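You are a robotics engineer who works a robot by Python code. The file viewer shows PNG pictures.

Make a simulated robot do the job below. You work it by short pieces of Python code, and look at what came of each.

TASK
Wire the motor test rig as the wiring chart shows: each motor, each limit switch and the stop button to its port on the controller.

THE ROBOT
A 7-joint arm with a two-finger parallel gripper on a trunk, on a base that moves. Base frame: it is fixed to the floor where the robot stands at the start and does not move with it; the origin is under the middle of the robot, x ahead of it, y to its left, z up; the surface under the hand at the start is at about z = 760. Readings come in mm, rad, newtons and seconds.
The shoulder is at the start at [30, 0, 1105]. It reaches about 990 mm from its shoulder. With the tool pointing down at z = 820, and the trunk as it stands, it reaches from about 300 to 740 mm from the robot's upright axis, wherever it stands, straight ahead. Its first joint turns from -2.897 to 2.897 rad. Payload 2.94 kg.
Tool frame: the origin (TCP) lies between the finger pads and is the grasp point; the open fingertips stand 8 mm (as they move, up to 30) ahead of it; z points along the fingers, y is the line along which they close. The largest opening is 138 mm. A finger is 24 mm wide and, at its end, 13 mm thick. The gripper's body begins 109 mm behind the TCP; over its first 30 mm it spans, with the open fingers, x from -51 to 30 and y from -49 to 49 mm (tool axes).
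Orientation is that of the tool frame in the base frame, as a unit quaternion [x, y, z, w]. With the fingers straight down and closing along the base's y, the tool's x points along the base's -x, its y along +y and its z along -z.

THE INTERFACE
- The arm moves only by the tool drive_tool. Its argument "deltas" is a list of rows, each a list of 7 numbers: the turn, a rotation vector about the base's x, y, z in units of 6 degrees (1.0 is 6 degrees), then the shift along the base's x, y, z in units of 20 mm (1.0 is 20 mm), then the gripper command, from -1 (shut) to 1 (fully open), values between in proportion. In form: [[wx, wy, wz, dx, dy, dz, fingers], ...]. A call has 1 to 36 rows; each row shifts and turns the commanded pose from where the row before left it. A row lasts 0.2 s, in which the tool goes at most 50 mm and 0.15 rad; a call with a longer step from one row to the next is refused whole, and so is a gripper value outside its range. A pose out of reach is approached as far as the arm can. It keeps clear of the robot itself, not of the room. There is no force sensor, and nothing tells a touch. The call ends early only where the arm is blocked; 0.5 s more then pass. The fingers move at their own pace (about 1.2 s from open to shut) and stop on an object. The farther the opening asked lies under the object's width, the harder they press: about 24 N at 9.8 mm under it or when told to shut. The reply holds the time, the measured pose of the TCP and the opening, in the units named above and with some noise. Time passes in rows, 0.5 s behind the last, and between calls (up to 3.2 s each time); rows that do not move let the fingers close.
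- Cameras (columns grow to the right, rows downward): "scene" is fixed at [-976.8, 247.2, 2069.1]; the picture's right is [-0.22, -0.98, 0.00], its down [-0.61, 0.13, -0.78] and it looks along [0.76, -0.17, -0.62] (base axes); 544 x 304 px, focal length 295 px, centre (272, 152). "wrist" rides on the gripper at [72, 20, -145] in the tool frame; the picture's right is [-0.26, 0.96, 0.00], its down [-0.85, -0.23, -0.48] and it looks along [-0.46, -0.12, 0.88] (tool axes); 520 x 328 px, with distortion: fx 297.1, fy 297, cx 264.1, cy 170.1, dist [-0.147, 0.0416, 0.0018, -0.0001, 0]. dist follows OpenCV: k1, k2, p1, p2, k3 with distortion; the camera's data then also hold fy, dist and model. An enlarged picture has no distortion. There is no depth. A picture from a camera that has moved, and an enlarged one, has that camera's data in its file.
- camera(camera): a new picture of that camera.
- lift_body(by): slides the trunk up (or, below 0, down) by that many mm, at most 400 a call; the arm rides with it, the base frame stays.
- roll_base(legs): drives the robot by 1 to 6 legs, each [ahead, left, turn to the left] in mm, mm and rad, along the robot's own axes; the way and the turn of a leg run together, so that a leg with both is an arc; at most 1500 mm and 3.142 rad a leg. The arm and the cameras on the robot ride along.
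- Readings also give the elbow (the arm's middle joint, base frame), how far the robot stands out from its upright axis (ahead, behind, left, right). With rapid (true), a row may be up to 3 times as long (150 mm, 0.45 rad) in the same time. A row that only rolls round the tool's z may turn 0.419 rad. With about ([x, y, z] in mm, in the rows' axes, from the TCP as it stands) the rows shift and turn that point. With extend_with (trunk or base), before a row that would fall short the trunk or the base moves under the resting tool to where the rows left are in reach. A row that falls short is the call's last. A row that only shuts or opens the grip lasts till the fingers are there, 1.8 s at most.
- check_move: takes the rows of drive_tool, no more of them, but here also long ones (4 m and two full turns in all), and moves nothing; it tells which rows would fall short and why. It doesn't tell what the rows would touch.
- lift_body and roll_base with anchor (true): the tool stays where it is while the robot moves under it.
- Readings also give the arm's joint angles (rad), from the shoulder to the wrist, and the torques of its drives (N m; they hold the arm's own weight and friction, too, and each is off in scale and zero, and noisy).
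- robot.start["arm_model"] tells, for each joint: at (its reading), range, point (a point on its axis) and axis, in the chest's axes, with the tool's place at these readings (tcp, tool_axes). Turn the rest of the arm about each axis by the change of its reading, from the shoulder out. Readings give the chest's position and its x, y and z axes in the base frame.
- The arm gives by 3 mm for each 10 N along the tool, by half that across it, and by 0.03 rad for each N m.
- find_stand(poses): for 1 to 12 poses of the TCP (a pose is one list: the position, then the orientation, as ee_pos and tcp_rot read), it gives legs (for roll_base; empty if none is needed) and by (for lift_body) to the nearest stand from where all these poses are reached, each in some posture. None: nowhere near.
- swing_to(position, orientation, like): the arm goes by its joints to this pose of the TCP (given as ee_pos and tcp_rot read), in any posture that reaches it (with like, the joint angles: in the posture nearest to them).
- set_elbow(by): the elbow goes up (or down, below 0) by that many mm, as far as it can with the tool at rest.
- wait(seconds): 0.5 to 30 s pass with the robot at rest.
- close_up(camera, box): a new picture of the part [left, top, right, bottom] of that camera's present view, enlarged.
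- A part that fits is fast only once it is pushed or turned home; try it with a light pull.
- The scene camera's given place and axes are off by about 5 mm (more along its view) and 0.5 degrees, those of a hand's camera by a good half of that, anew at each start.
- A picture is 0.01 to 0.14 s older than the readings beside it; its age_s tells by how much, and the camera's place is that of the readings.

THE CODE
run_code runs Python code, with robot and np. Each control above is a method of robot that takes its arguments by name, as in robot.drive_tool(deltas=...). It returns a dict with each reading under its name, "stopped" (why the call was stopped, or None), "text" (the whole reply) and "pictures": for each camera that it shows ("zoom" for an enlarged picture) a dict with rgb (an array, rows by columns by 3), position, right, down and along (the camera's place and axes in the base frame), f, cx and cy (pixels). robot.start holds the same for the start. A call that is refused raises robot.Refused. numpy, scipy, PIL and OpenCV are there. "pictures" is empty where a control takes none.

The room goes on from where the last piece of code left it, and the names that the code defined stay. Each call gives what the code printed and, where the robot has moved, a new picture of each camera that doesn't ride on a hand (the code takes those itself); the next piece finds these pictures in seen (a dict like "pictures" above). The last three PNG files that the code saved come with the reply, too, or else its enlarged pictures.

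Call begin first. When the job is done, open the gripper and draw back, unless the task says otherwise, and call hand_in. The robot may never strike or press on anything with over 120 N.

Request:
begin()

```text
The code runs in /workdir/runs/start0.
t: 0.0
ee_pos: [431.9, -30.0, 1110.8]
tcp_rot: [0.0, 1.0, 0.0, 0.0]
gripper_width: 137.7
joint angles: [-0.155, 0.073, -0.244, 1.822, 0.019, 1.248, -0.093]
joint torques: [0.68, -11.2, 0.46, -8.64, 0.0, 0.01, 0.03]
elbow: [89.8, 1.8, 1460.2]
trunk travel left (down, up): [-325.0, 129.0]
robot x, y, heading: [0.0, 1.1, 0.002]
stands out: [482.0, 283.0, 297.0, 283.0]
chest position: [-0.4, -0.1, 1105.4]
chest axes: [[1.0, 0.0, 0.0], [0.0, 1.0, 0.0], [0.0, 0.0, 1.0]]
at 0 s; pictures: scene
```

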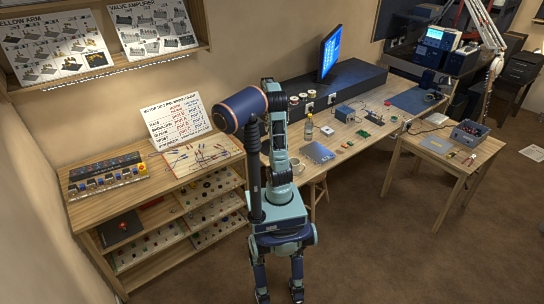

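```python
print(robot.start.keys())
print(robot.start['arm_model'])
print(robot.start['text'])
from PIL import Image
def save(p,name,scale=1):
    im=Image.fromarray(p['rgb'])
    if scale!=1: im=im.resize((int(im.width*scale),int(im.height*scale)),Image.LANCZOS)
    im.save(name)
r=robot.close_up(camera='scene',box=[130,85,230,150]); save(r['pictures']['zoom'],'a.png');print(r['pictures']['zoom']['rgb'].shape)
r=robot.close_up(camera='scene',box=[55,135,165,210]); save(r['pictures']['zoom'],'b.png')
r=robot.close_up(camera='scene',box=[150,120,255,190]); save(r['pictures']['zoom'],'c.png')
```

```text
dict_keys(['stopped', 'text', 't', 'ee_pos', 'tcp_rot', 'gripper_width', 'joint angles', 'joint torques', 'elbow', 'trunk travel left (down, up)', 'robot x, y, heading', 'stands out', 'chest position', 'chest axes', 'pictures', 'arm_model'])
{'at': [-0.15621, 0.07348, -0.24417, 1.82247, 0.01885, 1.24774, -0.09338], 'range': [[-2.86234, 2.86234], [-1.46608, 2.05949], [-2.56563, 2.56563], [0.03491, 2.56563], [-2.86234, 2.86234], [-2.00713, 2.00713], [-3.00197, 3.00197]], 'point': [[30.0, 0.0, -140.0], [30.0, 0.0, 0.0], [37.9, 1.2, 107.7], [90.1, 1.1, 356.6], [206.7, -9.2, 353.5], [431.4, -30.2, 277.9], [431.5, -30.2, 207.9]], 'axis': [[0.0, 0.0, -1.0], [-0.1555, 0.9878, 0.0], [0.0726, 0.0114, 0.9973], [0.0873, 0.996, -0.0178], [0.9441, -0.0884, -0.3174], [0.0933, 0.9956, 0.0002], [0.0001, 0.0001, -1.0]], 'slides': [False, False, False, False, False, False, False], 'tcp': [431.5, -30.2, 5.9], 'tool_axes': [[-1.0, 0.0001, -0.0001], [0.0001, 1.0, 0.0001], [0.0001, 0.0001, -1.0]]}
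t: 0.0
ee_pos: [431.9, -30.0, 1110.8]
tcp_rot: [0.0, 1.0, 0.0, 0.0]
gripper_width: 137.7
joint angles: [-0.155, 0.073, -0.244, 1.822, 0.019, 1.248, -0.093]
joint torques: [0.68, -11.2, 0.46, -8.64, 0.0, 0.01, 0.03]
elbow: [89.8, 1.8, 1460.2]
trunk travel left (down, up): [-325.0, 129.0]
robot x, y, heading: [0.0, 1.1, 0.002]
stands out: [482.0, 283.0, 297.0, 283.0]
chest position: [-0.4, -0.1, 1105.4]
chest axes: [[1.0, 0.0, 0.0], [0.0, 1.0, 0.0], [0.0, 0.0, 1.0]]
(304, 544, 3)
at 0 s; pictures: a.png, b.png, c.png
```

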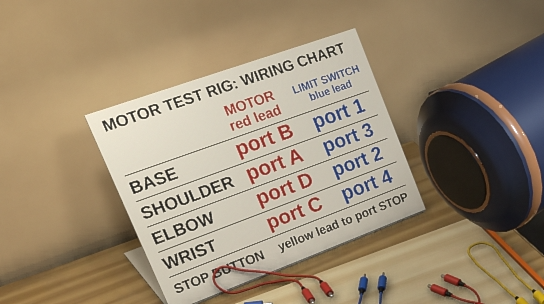

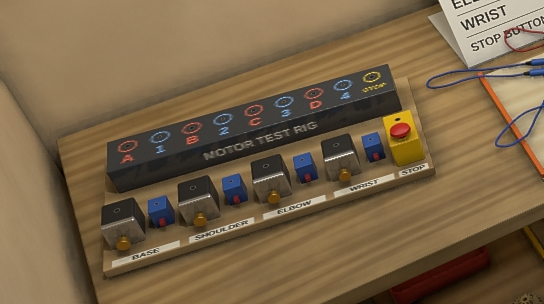

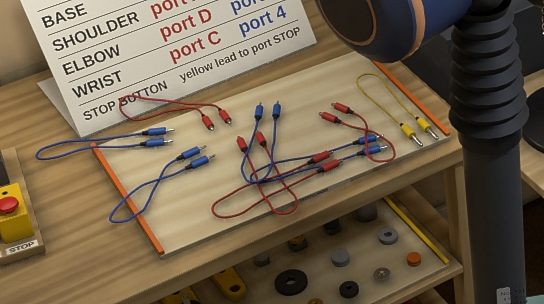

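```python
import cv2
from scipy.spatial.transform import Rotation as Rot
S=robot.start['pictures']['scene']
print({k:v for k,v in S.items() if k!='rgb'})
def ray(p,u,v):
    if 'dist' in p and p['dist'] is not None:
        K=np.array([[p['f'],0,p['cx']],[0,p.get('fy',p['f']),p['cy']],[0,0,1.]])
        x,y=cv2.undistortPointsIter(np.array([[[u,v]]],float),K,np.array(p['dist'],float),None,None,(3,100,1e-9))[0,0]
    else:
        x,y=(u-p['cx'])/p['f'],(v-p['cy'])/p['f']
    d=np.array(p['along'])+x*np.array(p['right'])+y*np.array(p['down'])
    return np.array(p['position'],float),d/np.linalg.norm(d)
def onz(p,u,v,z):
    o,d=ray(p,u,v); return o+d*(z-o[2])/d[2]
for z in (760,850,900):
    print(z)
    for n,uv in dict(shelfFL=(73,234),shelfFR=(246,155),shelfBL=(57,170),rigFL=(74,201),rigFR=(149,177),trayFL=(179,180),trayFR=(244,153),trayBL=(163,153),desk=(300,184),desk2=(405,125)).items():
        print(n,onz(S,*uv,z).round())
print('floor',onz(S,126,301,0), onz(S,248,215,0))
save(S,'a.png',3)
r=robot.close_up(camera='scene',box=[20,100,340,304]); save(r['pictures']['zoom'],'b.png',2)
r=robot.close_up(camera='scene',box=[150,130,250,186]); save(r['pictures']['zoom'],'c.png',2)
```

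```text
{'position': array([-976.8,  247.2, 2069.1]), 'right': array([-0.2154, -0.9765,  0.    ]), 'down': array([-0.6094,  0.1344, -0.7814]), 'along': array([ 0.763 , -0.1683, -0.6241]), 'f': 295.3, 'cx': 272.0, 'cy': 152.0, 'age_s': 0.093}
760
shelfFL [ 173. 1068.  760.]
shelfFR [630.  80. 760.]
shelfBL [ 743. 1321.  760.]
rigFL [ 424. 1131.  760.]
rigFR [543. 721. 760.]
trayFL [473. 532. 760.]
trayFR [655.  90. 760.]
trayBL [779. 649. 760.]
desk [ 273. -208.  760.]
desk2 [  733. -1222.   760.]
850
shelfFL [  94. 1011.  850.]
shelfFR [520.  91. 850.]
shelfBL [ 625. 1247.  850.]
rigFL [ 327. 1070.  850.]
rigFR [438. 688. 850.]
trayFL [373. 513. 850.]
trayFR [543. 101. 850.]
trayBL [658. 622. 850.]
desk [ 187. -176.  850.]
desk2 [  615. -1121.   850.]
900
shelfFL [ 50. 980. 900.]
shelfFR [458.  97. 900.]
shelfBL [ 559. 1206.  900.]
rigFL [ 274. 1036.  900.]
rigFR [380. 670. 900.]
trayFL [318. 502. 900.]
trayFR [481. 107. 900.]
trayBL [591. 606. 900.]
desk [ 139. -159.  900.]
desk2 [  550. -1065.   900.]
floor [ 165.07705262 1023.9629905     0.        ] [725.18577441  89.52403329   0.        ]
at 0 s; pictures: a.png, b.png, c.png
```

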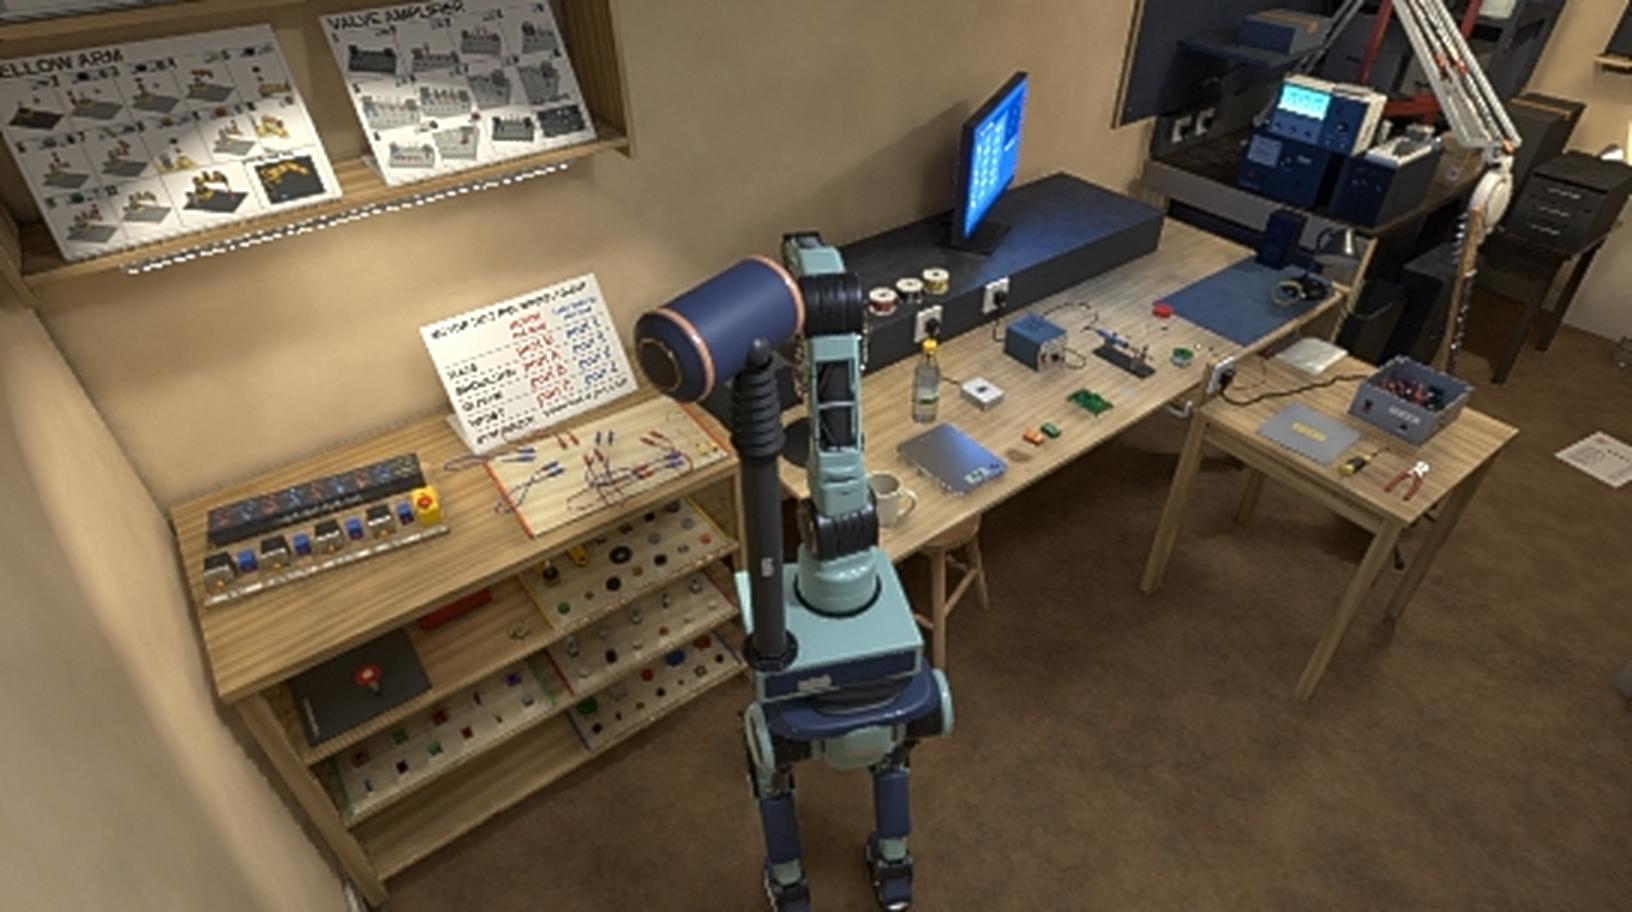

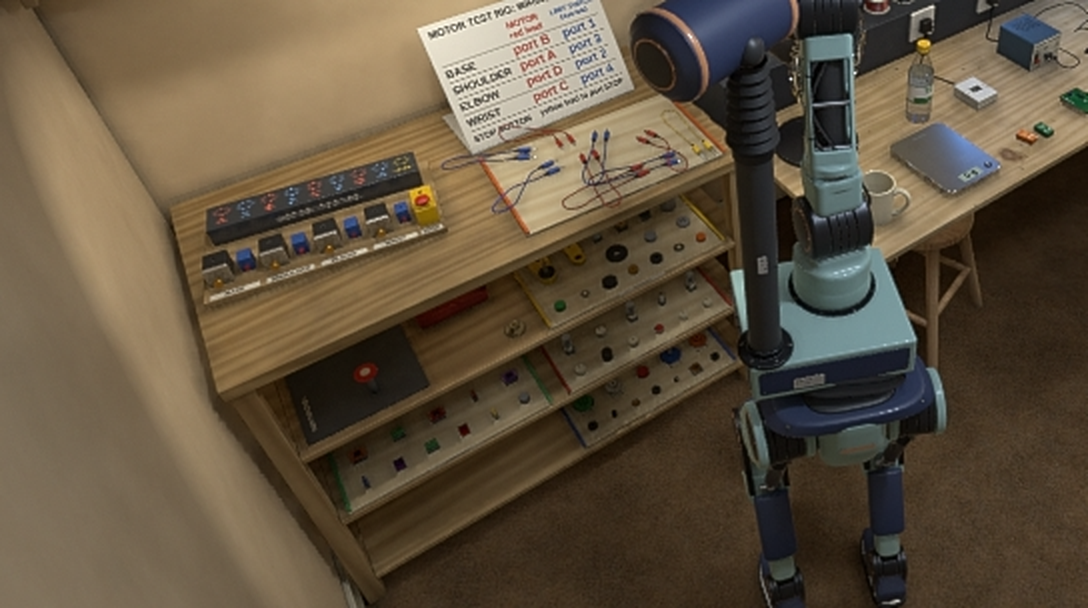

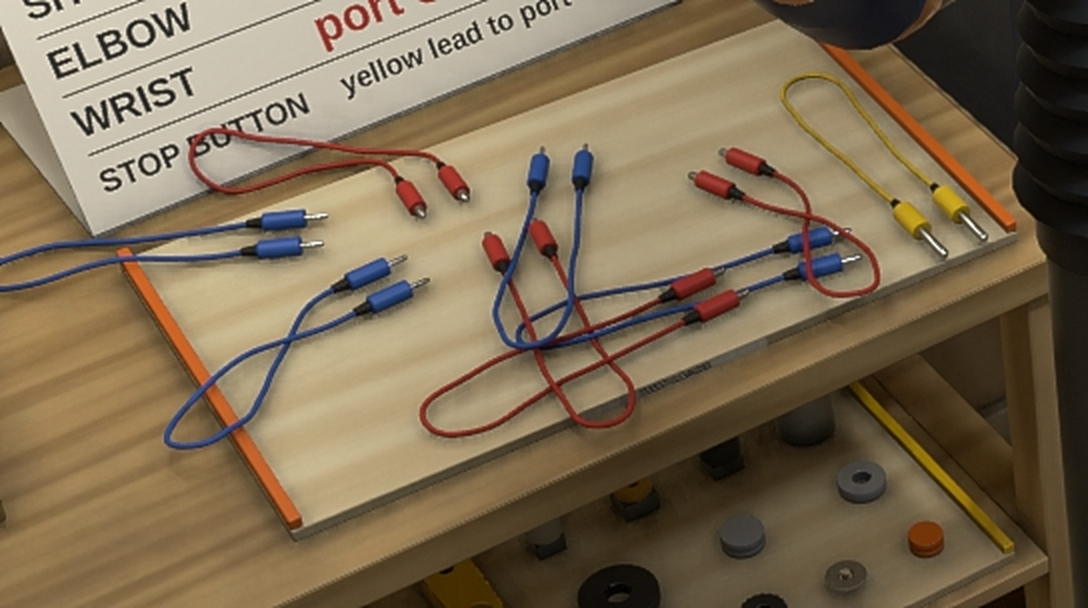

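```python
import time,datetime
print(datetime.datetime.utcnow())
r=robot.roll_base(legs=[[0,200,0],[60,190,0],[0,0,0.43]])
print(r['text'])
r=robot.camera(camera='wrist'); p=r['pictures']['wrist']; print({k:v for k,v in p.items() if k!='rgb'}); save(p,'a.png',2)
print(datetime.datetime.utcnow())
```

```text
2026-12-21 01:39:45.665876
t: 5.3
ee_pos: [466.0, 535.3, 1111.0]
tcp_rot: [-0.214, 0.977, -0.001, 0.0]
gripper_width: 137.7
joint angles: [-0.157, 0.073, -0.243, 1.822, 0.016, 1.248, -0.091]
joint torques: [0.91, -11.64, 0.09, -8.44, 0.01, -0.13, 0.01]
elbow: [144.6, 420.4, 1464.0]
trunk travel left (down, up): [-325.0, 129.0]
robot x, y, heading: [61.4, 383.5, 0.431]
stands out: [482.0, 283.0, 298.0, 283.0]
chest position: [61.8, 382.3, 1103.5]
chest axes: [[0.9084, 0.4181, 0.0001], [-0.4181, 0.9084, -0.0003], [-0.0002, 0.0002, 1.0]]
{'position': array([ 391.8,  524.1, 1257.9]), 'right': array([-0.1647,  0.9863, -0.0027]), 'down': array([0.8668, 0.1461, 0.4768]), 'along': array([ 0.4707,  0.0761, -0.879 ]), 'f': 297.1, 'cx': 264.1, 'cy': 170.1, 'fy': 297.0, 'dist': array([-1.47e-01,  4.16e-02,  1.80e-03, -1.00e-04,  0.00e+00]), 'model': 'radial', 'age_s': 0.105}
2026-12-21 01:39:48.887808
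at 5 s; pictures: scene, a.png
```

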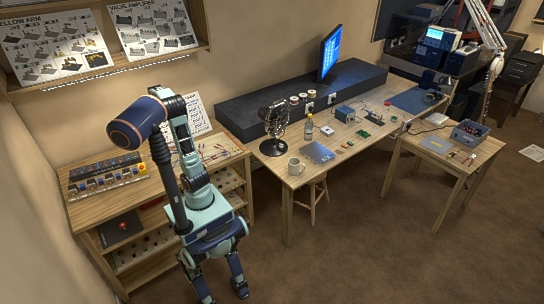

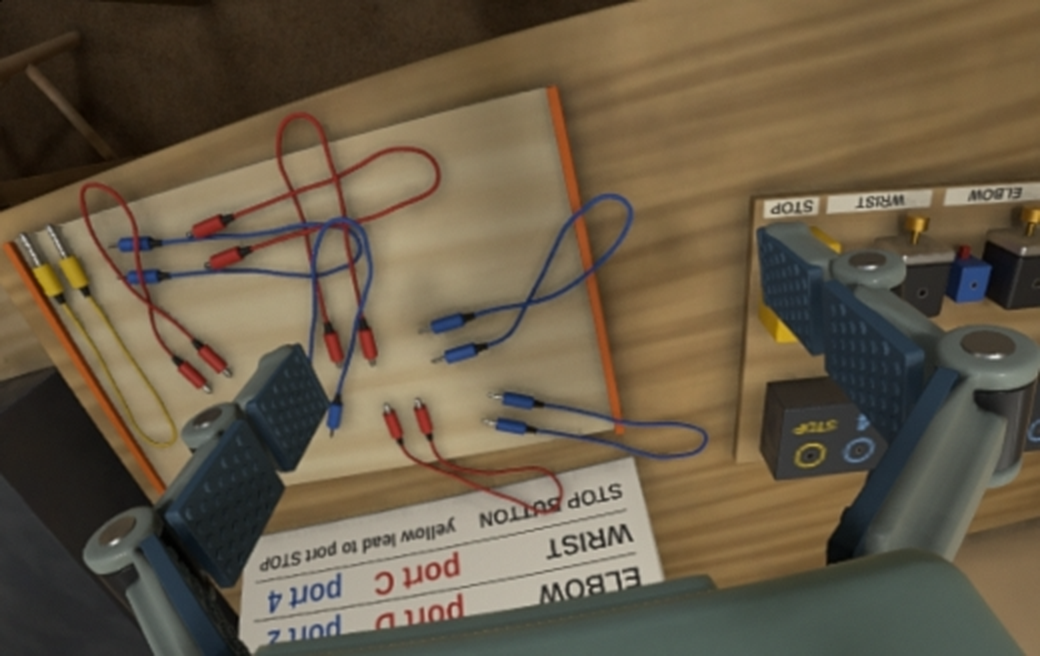

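```python
R0=[]
for i in range(12):
    r=robot.camera(camera='wrist'); p=r['pictures']['wrist']
    if i==0: print(r['text'], r.keys())
    R0.append(list(r.get('ee_pos',[0,0,0]))+list(r.get('tcp_rot',[0]*4))+list(p['position'])+list(p['along'])+list(p['right']))
R0=np.array(R0); np.set_printoptions(suppress=True,precision=4,linewidth=160)
print(R0); print(R0.std(0))
```

```text
taken dict_keys(['stopped', 'text', 'taken', 'pictures'])
[[   0.        0.        0.        0.        0.        0.        0.      391.8     524.1    1257.9       0.4707    0.0761   -0.879    -0.1647    0.9863
    -0.0027]
 [   0.        0.        0.        0.        0.        0.        0.      391.8     524.1    1257.9       0.4707    0.0761   -0.879    -0.1647    0.9863
    -0.0027]
 [   0.        0.        0.        0.        0.        0.        0.      391.8     524.1    1257.9       0.4707    0.0761   -0.879    -0.1647    0.9863
    -0.0027]
 [   0.        0.        0.        0.        0.        0.        0.      391.8     524.1    1257.9       0.4707    0.0761   -0.879    -0.1647    0.9863
    -0.0027]
 [   0.        0.        0.        0.        0.        0.        0.      391.8     524.1    1257.9       0.4707    0.0761   -0.879    -0.1647    0.9863
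    -0.0027]
 [   0.        0.        0.        0.        0.        0.        0.      391.8     524.1    1257.9       0.4707    0.0761   -0.879    -0.1647    0.9863
    -0.0027]
 [   0.        0.        0.        0.        0.        0.        0.      391.8     524.1    1257.9       0.4707    0.0761   -0.879    -0.1647    0.9863
    -0.0027]
 [   0.        0.        0.        0.        0.        0.        0.      391.8     524.1    1257.9       0.4707    0.0761   -0.879    -0.1647    0.9863
    -0.0027]
 [   0.        0.        0.        0.        0.        0.        0.      391.8     524.1    1257.9       0.4707    0.0761   -0.879    -0.1647    0.9863
    -0.0027]
 [   0.        0.        0.        0.        0.        0.        0.      391.8     524.1    1257.9       0.4707    0.0761   -0.879    -0.1647    0.9863
    -0.0027]
 [   0.        0.        0.        0.        0.        0.        0.      391.8     524.1    1257.9       0.4707    0.0761   -0.879    -0.1647    0.9863
    -0.0027]
 [   0.        0.        0.        0.        0.        0.        0.      391.8     524.1    1257.9       0.4707    0.0761   -0.879    -0.1647    0.9863
    -0.0027]]
[0. 0. 0. 0. 0. 0. 0. 0. 0. 0. 0. 0. 0. 0. 0. 0.]
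at 5 s; pictures: none, as the robot has not moved
```

```python
R0=[]
for i in range(12):
    r=robot.wait(seconds=0.5); p=robot.camera(camera='wrist')['pictures']['wrist']
    R0.append(list(r['ee_pos'])+list(r['tcp_rot'])+list(p['position'])+list(p['along'])+list(r['robot x, y, heading']))
R0=np.array(R0)
print(R0); print(R0.std(0)); print(r)
```

```text
[[ 466.2     535.1    1111.       -0.214     0.977     0.        0.001   392.      522.6    1257.        0.4695    0.0792   -0.8794   61.4     383.5
     0.431 ]
 [ 466.2     535.2    1111.       -0.214     0.977     0.        0.001   391.9     522.7    1257.        0.4694    0.0795   -0.8794   61.4     383.5
     0.431 ]
 [ 466.2     535.3    1111.       -0.214     0.977     0.        0.001   391.9     522.7    1257.        0.4694    0.0794   -0.8794   61.4     383.5
     0.431 ]
 [ 466.2     535.3    1111.       -0.214     0.977     0.        0.001   391.9     522.7    1257.        0.4694    0.0794   -0.8794   61.4     383.5
     0.431 ]
 [ 466.2     535.3    1111.       -0.214     0.977     0.        0.001   391.9     522.7    1257.        0.4694    0.0794   -0.8794   61.4     383.5
     0.431 ]
 [ 466.2     535.3    1111.       -0.214     0.977     0.        0.001   391.9     522.7    1257.        0.4694    0.0794   -0.8794   61.4     383.5
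     0.431 ]
 [ 466.2     535.3    1111.       -0.214     0.977     0.        0.001   391.9     522.7    1257.        0.4694    0.0794   -0.8794   61.4     383.5
     0.431 ]
 [ 466.2     535.3    1111.       -0.214     0.977     0.        0.001   391.9     522.7    1257.        0.4694    0.0794   -0.8794   61.4     383.5
     0.431 ]
 [ 466.2     535.3    1111.       -0.214     0.977     0.        0.001   391.9     522.7    1257.        0.4694    0.0794   -0.8794   61.4     383.5
     0.431 ]
 [ 466.2     535.3    1111.       -0.214     0.977     0.        0.001   391.9     522.7    1257.        0.4694    0.0794   -0.8794   61.4     383.5
     0.431 ]
 [ 466.2     535.3    1111.       -0.214     0.977     0.        0.001   391.9     522.7    1257.        0.4694    0.0794   -0.8794   61.4     383.5
     0.431 ]
 [ 466.2     535.3    1111.       -0.214     0.977     0.        0.001   391.9     522.7    1257.        0.4694    0.0794   -0.8794   61.4     383.5
     0.431 ]]
[0.     0.0595 0.     0.     0.     0.     0.     0.0276 0.0276 0.     0.     0.0001 0.     0.     0.     0.    ]
{'stopped': None, 'text': 't: 11.4\nee_pos: [466.2, 535.3, 1111.0]\ntcp_rot: [-0.214, 0.977, 0.0, 0.001]\ngripper_width: 137.7\njoint angles: [-0.155, 0.073, -0.244, 1.822, 0.019, 1.248, -0.093]\njoint torques: [0.74, -11.14, 0.5, -8.76, 0.01, -0.01, 0.01]\nelbow: [143.9, 419.1, 1462.1]\ntrunk travel left (down, up): [-325.0, 129.0]\nrobot x, y, heading: [61.4, 383.5, 0.431]\nstands out: [482.0, 283.0, 297.0, 283.0]\nchest position: [62.0, 382.1, 1103.5]\nchest axes: [[0.9082, 0.4186, 0.0], [-0.4186, 0.9082, 0.0], [0.0, 0.0, 1.0]]', 't': 11.4, 'ee_pos': [466.2, 535.3, 1111.0], 'tcp_rot': [-0.214, 0.977, 0.0, 0.001], 'gripper_width': 137.7, 'joint angles': [-0.155, 0.073, -0.244, 1.822, 0.019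, 1.248, -0.093], 'joint torques': [0.74, -11.14, 0.5, -8.76, 0.01, -0.01, 0.01], 'elbow': [143.9, 419.1, 1462.1], 'trunk travel left (down, up)': [-325.0, 129.0], 'robot x, y, heading': [61.4, 383.5, 0.431], 'stands out': [482.0, 283.0, 297.0, 283.0], 'chest position': [62.0, 382.1, 1103.5], 'chest axes': [[0.9082, 0.4186, 0.0], [-0.4186, 0.9082, 0.0], [0.0, 0.0, 1.0]], 'pictures': {}}
at 11 s; pictures: scene
```

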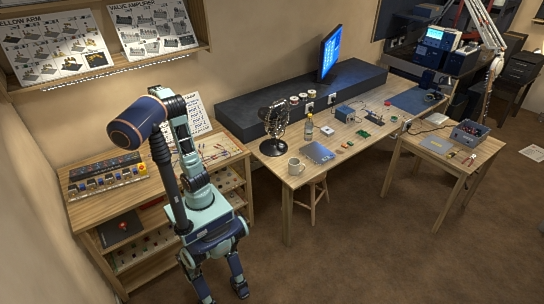

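```python
TH=0.43
N_=np.array([np.cos(TH),np.sin(TH),0]); S_=np.array([-np.sin(TH),np.cos(TH),0]); Z_=np.array([0,0,1.])
RW=np.stack([N_,S_,Z_],1)
def W(n,s,z): return RW@np.array([n,s,z],float)
def toW(p): return RW.T@np.array(p,float)
ST={'r':r,'g':1.0}
def upd(r):
    ST['r']=r
    if r.get('stopped'): print('STOPPED:',r['stopped'])
    return r
def pose():
    r=ST['r']; return np.array(r['ee_pos'],float),Rot.from_quat(r['tcp_rot']).as_matrix()
def rows_to(p0,R0,p1,R1,g,step=25,astep=0.1,nmin=1):
    dp=p1-p0; w=Rot.from_matrix(R1@R0.T).as_rotvec()
    n=int(max(nmin,np.ceil(np.linalg.norm(dp)/step),np.ceil(np.linalg.norm(w)/astep)))
    return [list(w/n/np.radians(6))+list(dp/n/20)+[g] for _ in range(n)]
def drive(rows,**k):
    for i in range(0,len(rows),36):
        r=upd(robot.drive_tool(deltas=[[float(x) for x in q] for q in rows[i:i+36]],**k))
        if r['stopped']: break
    return r
def goto(p=None,R=None,g=None,step=25,astep=0.1,hold=0):
    p0,R0=pose()
    if g is not None: ST['g']=g
    p=p0 if p is None else np.array(p,float); R=R0 if R is None else R
    rows=rows_to(p0,R0,p,R,ST['g'],step,astep)+[[0]*6+[ST['g']]]*hold
    r=drive(rows)
    p1,R1=pose()
    return p1-p,Rot.from_matrix(R1@R.T).as_rotvec()
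def tool(az,tilt):
    # az: heading (room frame, deg) of the tool's -x when vertical; tilt>0: fingers lean toward az (camera low), <0: camera high
    a=TH+np.radians(az); t=np.radians(tilt)
    h=np.array([np.cos(a),np.sin(a),0])
    z=h*np.sin(t)-Z_*np.cos(t); x=-h*np.cos(t)-Z_*np.sin(t)
    return np.stack([x,np.cross(z,x),z],1)
def onn(p,u,v,n):
    o,d=ray(p,u,v); return toW(o+d*(n-o@N_)/(d@N_))
for n in (950,1000,1050): print(onn(S,8,95,n),onn(S,210,51,n))
S2=seen['scene']
for uv in [(296,187),(447,101),(248,158)]: print(toW(onz(S2,*uv,760)))
print(tool(0,0),pose()[1])
for uv in [(277,44),(5,122),(310,215),(376,99),(369,231)]: print(toW(onz(p,*uv,780)))
for uv in [(179,180),(245,153),(163,153),(149,177)]: print(toW(onz(S,*uv,780)))
```

```text
[ 950.      865.6682 1416.6771] [ 950.     -182.9088 1396.3929]
[1000.      872.4058 1397.8735] [1000.     -206.3925 1377.0046]
[1050.      879.1435 1379.0698] [1050.     -229.8763 1357.6163]
[ 156.5154 -265.4835  760.    ]
[  157.4996 -2068.       760.    ]
[ 569.8581 -183.3898  760.    ]
[[-0.909  -0.4169  0.    ]
 [-0.4169  0.909   0.    ]
 [-0.      0.     -1.    ]] [[-0.9084 -0.418   0.002 ]
 [-0.418   0.9084  0.0004]
 [-0.002  -0.0004 -1.    ]]
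[617.9502 320.3318 780.    ]
[ 599.5481 -192.7004  780.    ]
[946.0844 306.9572 780.    ]
[741.8796 459.1242 780.    ]
[1021.9322  420.5736  780.    ]
[629.534  291.9434 780.    ]
[ 607.259  -184.3129  780.    ]
[951.5818 271.3519 780.    ]
[769.6284 432.2646 780.    ]
at 11 s; pictures: none, as the robot has not moved
```

```python
print(goto(W(760,620,1050),tool(0,0)))
def wp():
    return robot.camera(camera='wrist')['pictures']['wrist']
def settle(t=0.5): return upd(robot.wait(seconds=t))
settle(); print(toW(pose()[0]),ST['r']['text'])
p=wp(); save(p,'a.png',2)
CAL=[(p,pose())]
```

```text
(array([-1.1541, -1.7806, -1.9   ]), array([-0.0015, -0.0024,  0.0013]))
[ 758.2579  618.73   1048.2   ] t: 15.5
ee_pos: [431.3, 878.5, 1048.2]
tcp_rot: [-0.214, 0.977, 0.0, 0.001]
gripper_width: 137.7
joint angles: [-0.541, 0.653, -0.03, 1.159, 0.019, 1.332, 0.513]
joint torques: [0.69, -21.2, 0.43, -8.69, 0.01, -0.05, 0.04]
elbow: [228.0, 597.3, 1368.8]
trunk travel left (down, up): [-325.0, 129.0]
robot x, y, heading: [61.4, 383.5, 0.431]
stands out: [595.0, 283.0, 390.0, 283.0]
chest position: [62.0, 382.1, 1103.5]
chest axes: [[0.9082, 0.4186, 0.0], [-0.4186, 0.9082, 0.0], [0.0, 0.0, 1.0]]
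at 16 s; pictures: scene, a.png
```

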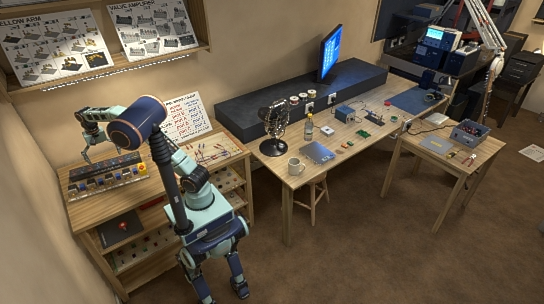

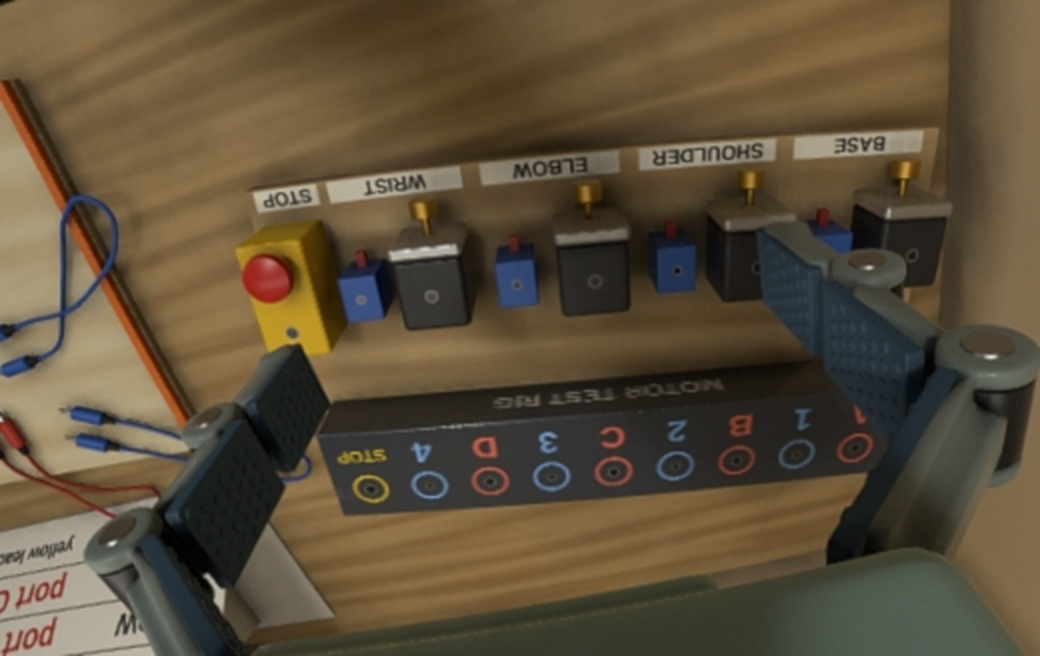

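```python
def zoom(box,cam='wrist'):
    return robot.close_up(camera=cam,box=[float(b) for b in box])['pictures']['zoom']
z=zoom([110,100,240,182]); print({k:v for k,v in z.items() if k!='rgb'},z['rgb'].shape); save(z,'a.png',2)
z2=zoom([160,200,290,282]); save(z2,'b.png',2)
z3=zoom([230,80,360,162]); save(z3,'c.png',2)
print({k:v for k,v in p.items() if k!='rgb'})
```

```text
{'position': array([ 357.1,  867.1, 1193.8]), 'right': array([-0.1672,  0.9859, -0.0003]), 'down': array([0.8661, 0.147 , 0.4778]), 'along': array([ 0.471 ,  0.0796, -0.8785]), 'f': 1121.3, 'cx': 611.0, 'cy': 279.9, 'age_s': 0.088} (327, 520, 3)
{'position': array([ 357.1,  867.1, 1193.8]), 'right': array([-0.1672,  0.9859, -0.0003]), 'down': array([0.8661, 0.147 , 0.4778]), 'along': array([ 0.471 ,  0.0796, -0.8785]), 'f': 297.1, 'cx': 264.1, 'cy': 170.1, 'fy': 297.0, 'dist': array([-0.147 ,  0.0416,  0.0018, -0.0001,  0.    ]), 'model': 'radial', 'age_s': 0.088}
at 16 s; pictures: a.png, b.png, c.png
```

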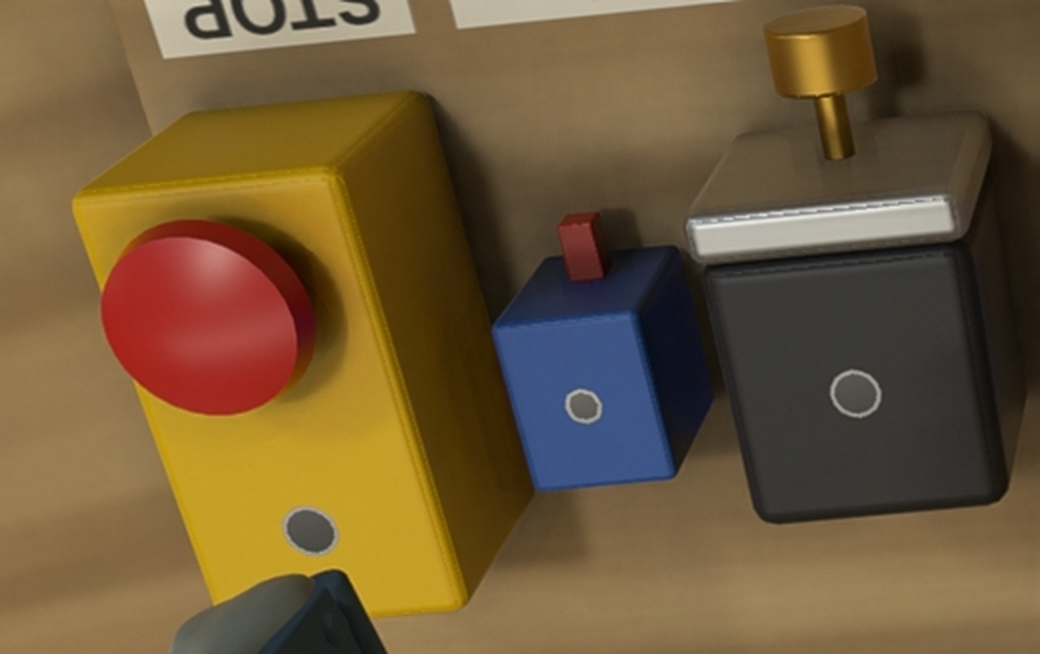

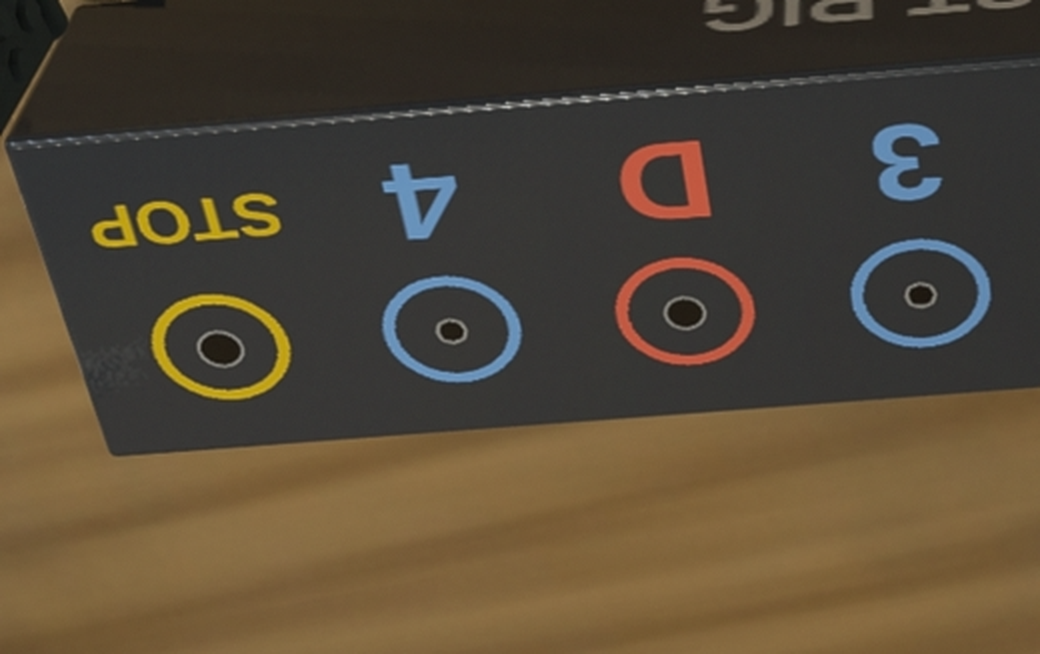

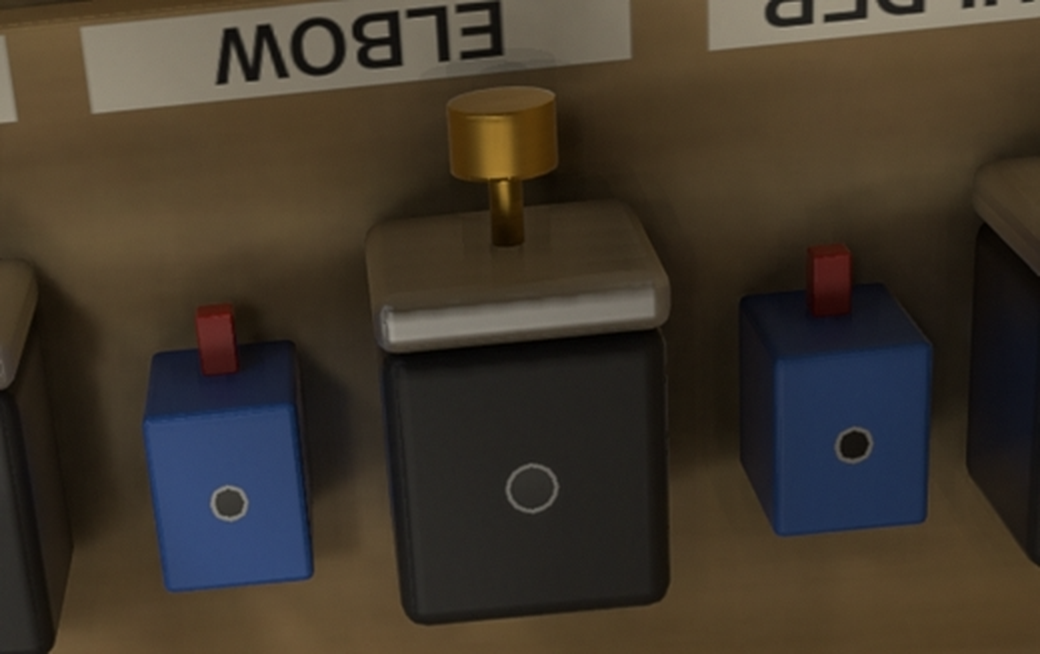

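```python
def camR(p): 
    M=np.stack([p['right'],p['down'],p['along']],1); U,_,Vt=np.linalg.svd(M); return U@Vt
def proj(p,X):
    X=np.atleast_2d(X); c=(X-p['position'])@camR(p)
    x,y=c[:,0]/c[:,2],c[:,1]/c[:,2]
    if p.get('dist') is not None:
        k1,k2,p1,p2,k3=p['dist']; r2=x*x+y*y; k=1+k1*r2+k2*r2*r2+k3*r2**3
        x,y=x*k+2*p1*x*y+p2*(r2+2*x*x), y*k+p1*(r2+2*y*y)+2*p2*x*y
    return np.stack([p['cx']+p['f']*x,p['cy']+p.get('fy',p['f'])*y],1)
def tri(obs):
    A=np.zeros((3,3));b=np.zeros(3)
    for p,u,v in obs:
        o,d=ray(p,u,v); M=np.eye(3)-np.outer(d,d); A+=M;b+=M@o
    X=np.linalg.solve(A,b)
    return X,[float(np.linalg.norm(np.cross(X-ray(p,u,v)[0],ray(p,u,v)[1])).round(2)) for p,u,v in obs]
P1=p
print(goto(W(720,640,1000),tool(0,25))); settle(); P2=wp(); save(P2,'a.png',2)
print(goto(W(850,640,1000),tool(0,-20))); settle(); P3=wp(); save(P3,'b.png',2)
print(ST['r']['text'])
```

```text
(array([0.842 , 3.5149, 2.4   ]), array([ 0.003 ,  0.0056, -0.0015]))
(array([-30.3236, -12.4783,   2.1   ]), array([ 0.0824, -0.173 ,  0.0065]))
t: 19.9
ee_pos: [475.6, 923.9, 1001.9]
tcp_rot: [-0.216, 0.973, -0.017, -0.077]
gripper_width: 137.7
joint angles: [-0.482, 1.225, -0.04, 0.225, 0.113, 1.831, 0.482]
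joint torques: [0.48, -25.91, 0.66, -7.98, 0.11, 0.16, 0.06]
elbow: [303.5, 671.6, 1196.8]
trunk travel left (down, up): [-325.0, 129.0]
robot x, y, heading: [61.4, 383.5, 0.431]
stands out: [698.0, 283.0, 412.0, 283.0]
chest position: [62.0, 382.1, 1103.3]
chest axes: [[0.9082, 0.4186, 0.0], [-0.4186, 0.9082, 0.0], [0.0, 0.0, 1.0]]
at 20 s; pictures: scene, a.png, b.png
```

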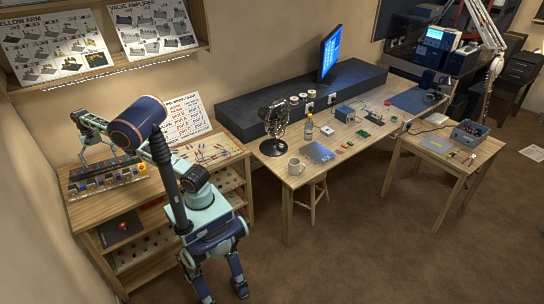

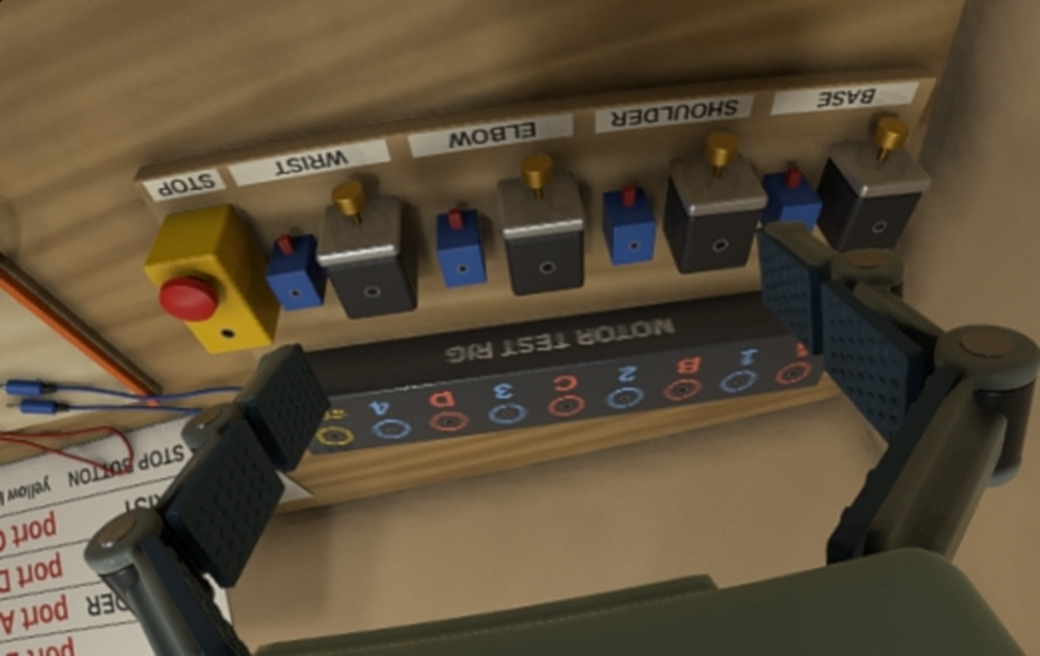

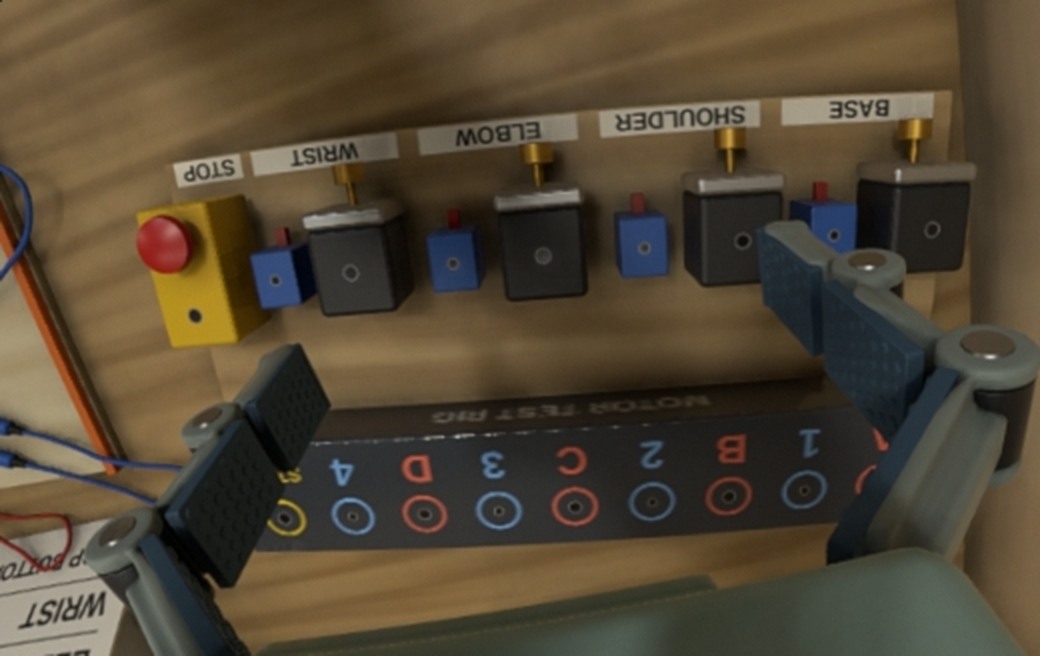

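```python
names=['mB','sB','mS','sS','mE','sE','mW','sW','stop','A','1','B','2','C','3','D','4','STOP']
u1={'mB':(912,255),'mS':(757,267),'sS':(677,270),'mE':(595,281),'sE':(517,285),'mW':(432,296),'sW':(362,299),'stop':(292,332),'A':(855,448),'1':(797,454),'B':(737,460),'2':(676,466),'C':(614,471),'3':(552,476),'D':(490,481),'4':(430,485),'STOP':(371,488)}
u2={'mB':(879,227),'mS':(720,245),'sS':(633,245),'mE':(547,267),'sE':(462,268),'mW':(372,291),'sW':(295,292),'stop':(227,333),'A':(793,373),'1':(739,381),'B':(683,389),'2':(625,397),'C':(567,405),'3':(508,413),'D':(450,421),'4':(392,428),'STOP':(335,436)}
u3={'mB':(932,229),'sB':(834,235),'mS':(743,240),'sS':(644,247),'mE':(543,256),'sE':(453,263),'mW':(351,272),'sW':(275,280),'stop':(194,316),'1':(804,490),'B':(729,496),'2':(652,501),'C':(575,506),'3':(499,510),'D':(425,513),'4':(353,516),'STOP':(286,518)}
SK={}
for k in names:
    obs=[(P,u[k][0]/2,u[k][1]/2) for P,u in ((P1,u1),(P2,u2),(P3,u3)) if k in u]
    if len(obs)>1:
        X,e=tri(obs); SK[k]=X; print(k,toW(X).round(1),e)
SK['sB']=onz(P3,417,117.5,SK['sS'][2]); print(toW(SK['sB']))
```

```text
mB [852.4 828.3 883.2] [0.54, 0.06, 0.59]
mS [837.4 735.5 882.3] [1.22, 0.04, 1.2]
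sS [832.2 690.6 872. ] [0.47, 0.51, 0.97]
mE [822.9 642.6 881.3] [0.66, 0.32, 0.97]
sE [817.5 597.6 871.5] [0.7, 0.58, 1.23]
mW [807.3 549.7 881.2] [0.69, 0.44, 1.09]
sW [802.  504.7 871.2] [0.34, 0.41, 0.74]
stop [806.7 459.4 883. ] [0.43, 0.4, 0.81]
A [989.4 792.9 884.3] [0.03, 0.03]
1 [981.4 751.3 885. ] [0.41, 0.07, 0.39]
B [974.7 709.8 884.7] [0.61, 0.05, 0.59]
2 [967.9 668.  884.4] [0.75, 0.26, 0.82]
C [961.2 626.4 884.1] [0.71, 0.04, 0.73]
3 [954.6 584.5 883.7] [0.72, 0.21, 0.91]
D [947.8 542.8 883.8] [1.19, 0.14, 1.18]
4 [941.8 500.5 882.8] [0.87, 0.11, 0.84]
STOP [934.8 458.9 883. ] [0.82, 0.5, 1.23]
[847.7338 784.7312 872.014 ]
at 20 s; pictures: none, as the robot has not moved
```

```python
from scipy import ndimage, optimize
def ortho(p,c,half,res,ax=(None,None)):
    e1=-S_ if ax[0] is None else ax[0]; e2=-N_ if ax[1] is None else ax[1]
    hx,hy=(half,half) if np.isscalar(half) else half
    a=np.arange(-hx,hx+1e-6,res); b=np.arange(-hy,hy+1e-6,res)
    A,B=np.meshgrid(a,b); X=c+A[...,None]*e1+B[...,None]*e2
    uv=proj(p,X.reshape(-1,3)).reshape(A.shape+(2,)).astype(np.float32)
    return cv2.remap(p['rgb'],uv[...,0]+PIXOFF,uv[...,1]+PIXOFF,cv2.INTER_CUBIC)
PIXOFF=-0.5   # pixel centres at +0.5
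def zoom_at(p,X,w=86,cam='wrist'):
    u,v=proj(p,X)[0]; H,Wd=p['rgb'].shape[:2]; h=w*H/Wd
    l=np.clip(u-w/2,0,Wd-w); t=np.clip(v-h/2,0,H-h)
    return zoom([l,t,l+w,t+h],cam)
def rad(k): return 2.45 if k in('sB','sS','sE','sW','1','2','3','4') else 3.7
def findring(z,X,r0,half=11,res=0.1):
    im=ortho(z,X,half,res); g=im.min(2).astype(np.float32)
    best=None
    for r in (r0-0.25,r0,r0+0.25):
        m=int((r0+1.6)/res); yy,xx=np.mgrid[-m:m+1,-m:m+1]*res; d=np.hypot(xx,yy)
        k=np.exp(-((d-r)/0.3)**2); k2=np.exp(-((d-r-0.8)/0.3)**2)+np.exp(-((d-r+0.8)/0.3)**2)
        k=(k/k.sum()-k2/k2.sum()).astype(np.float32)
        s=cv2.matchTemplate(g,k,cv2.TM_CCORR); _,mx,_,(i,j)=cv2.minMaxLoc(s)
        if best is None or mx>best[0]: best=(mx,i+m,j+m,r)
    mx,i,j,r=best
    Y=X+(i*res-half)*(-S_)+(j*res-half)*(-N_)
    cv2.circle(im,(i,j),int(r/res),(0,255,0),1)
    return Y,mx,im,r
def mont(ims,cols,name):
    h=max(i.shape[0] for i in ims); w=max(i.shape[1] for i in ims); rows=(len(ims)+cols-1)//cols
    M=np.zeros((rows*h,cols*w,3),np.uint8)
    for k,i in enumerate(ims): M[k//cols*h:k//cols*h+i.shape[0],k%cols*w:k%cols*w+i.shape[1]]=i
    Image.fromarray(M).save(name)
OBS=[]
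def survey(name='a.png',keys=None,store=True):
    p=wp(); ims=[]; out={}
    for k in keys or names:
        u,v=proj(p,SK[k])[0]
        if not(15<u<505 and 12<v<300) or (SK[k]-p['position'])@p['along']<50: continue
        z=zoom_at(p,SK[k]); Y,mx,im,r=findring(z,SK[k],rad(k))
        cv2.putText(im,'%s %.0f %.2f'%(k,mx,r),(3,14),0,0.5,(255,255,0),1); ims.append(im)
        c=(Y-z['position'])@camR(z)
        out[k]=(c[:2]/c[2],mx,Y)
    if store: OBS.append((p['position'].copy(),camR(p),out,pose()))
    if ims: mont(ims,6,name)
    return out
t0=time.time(); o=survey(); print(time.time()-t0)
```

```text
8.498255491256714
at 20 s; pictures: a.png
```

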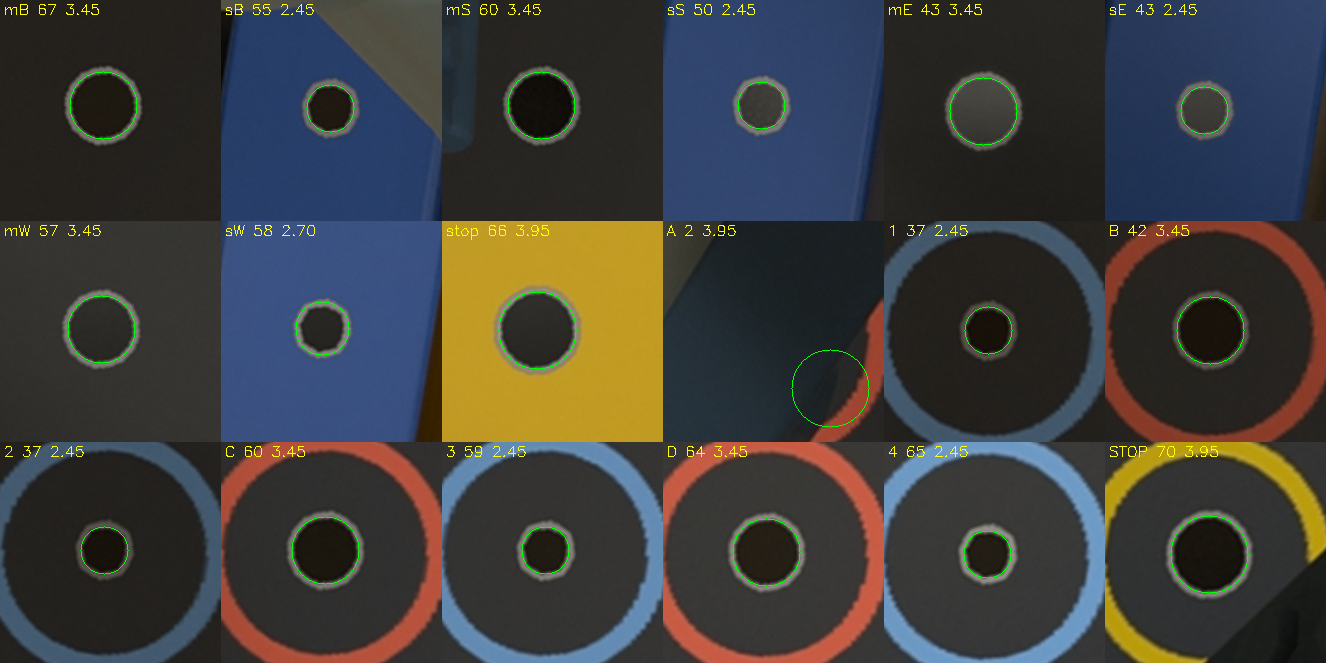

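```python
def chk(p,R):
    p0,R0=pose(); rows=rows_to(p0,R0,np.array(p,float),R,ST['g'],60,0.3)
    return robot.check_move(deltas=[[float(x) for x in q] for q in rows[:36]])
print(chk(W(760,620,1000),tool(0,0)))
for i,(q,az,t) in enumerate([((760,620,1000),0,0),((760,560,990),45,10),((810,560,1000),90,0),((780,520,970),60,40),((740,620,950),0,45)]):
    e=goto(W(*q),tool(az,t)); settle(1.0); print(e,toW(pose()[0]),ST['r']['joint angles'])
    o=survey('abc'[i%3]+'.png'); print(len(o))
```

```text
{'stopped': None, 'text': 'every row is in reach', 'every row is in reach': '', 'pictures': {}}
(array([ 0.8459, -3.4806, -0.9   ]), array([ 0.0028, -0.0035, -0.0007])) [759.0111 616.2943 999.1   ] [-0.536, 0.682, -0.026, 1.25, 0.019, 1.21, 0.511]
18
(array([-0.6663,  1.0574,  0.9   ]), array([-0.0094, -0.0023, -0.0076])) [759.8426 561.0154 991.    ] [-0.288, 0.511, 0.162, 1.587, -0.03, 0.888, -0.337]
18
(array([ 0.7854,  1.6138, -0.7   ]), array([0.0049, 0.004 , 0.002 ])) [811.4283 561.2304 998.9   ] [-0.239, 0.768, 0.293, 1.127, -0.208, 1.272, -1.056]
17
(array([-0.5205,  0.5786,  0.    ]), array([-0.0031,  0.0005, -0.0026])) [779.2795 520.6369 970.2   ] [0.489, 0.567, 0.744, 1.948, 0.515, 0.37, -1.403]
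18
(array([-0.9748, -1.4432,  0.1   ]), array([-0.0029, -0.0006, -0.0016])) [738.4556 619.4506 950.1   ] [-0.269, 0.555, 0.607, 2.056, 1.431, -0.784, -0.983]
18
at 36 s; pictures: scene, c.png, a.png, b.png
```

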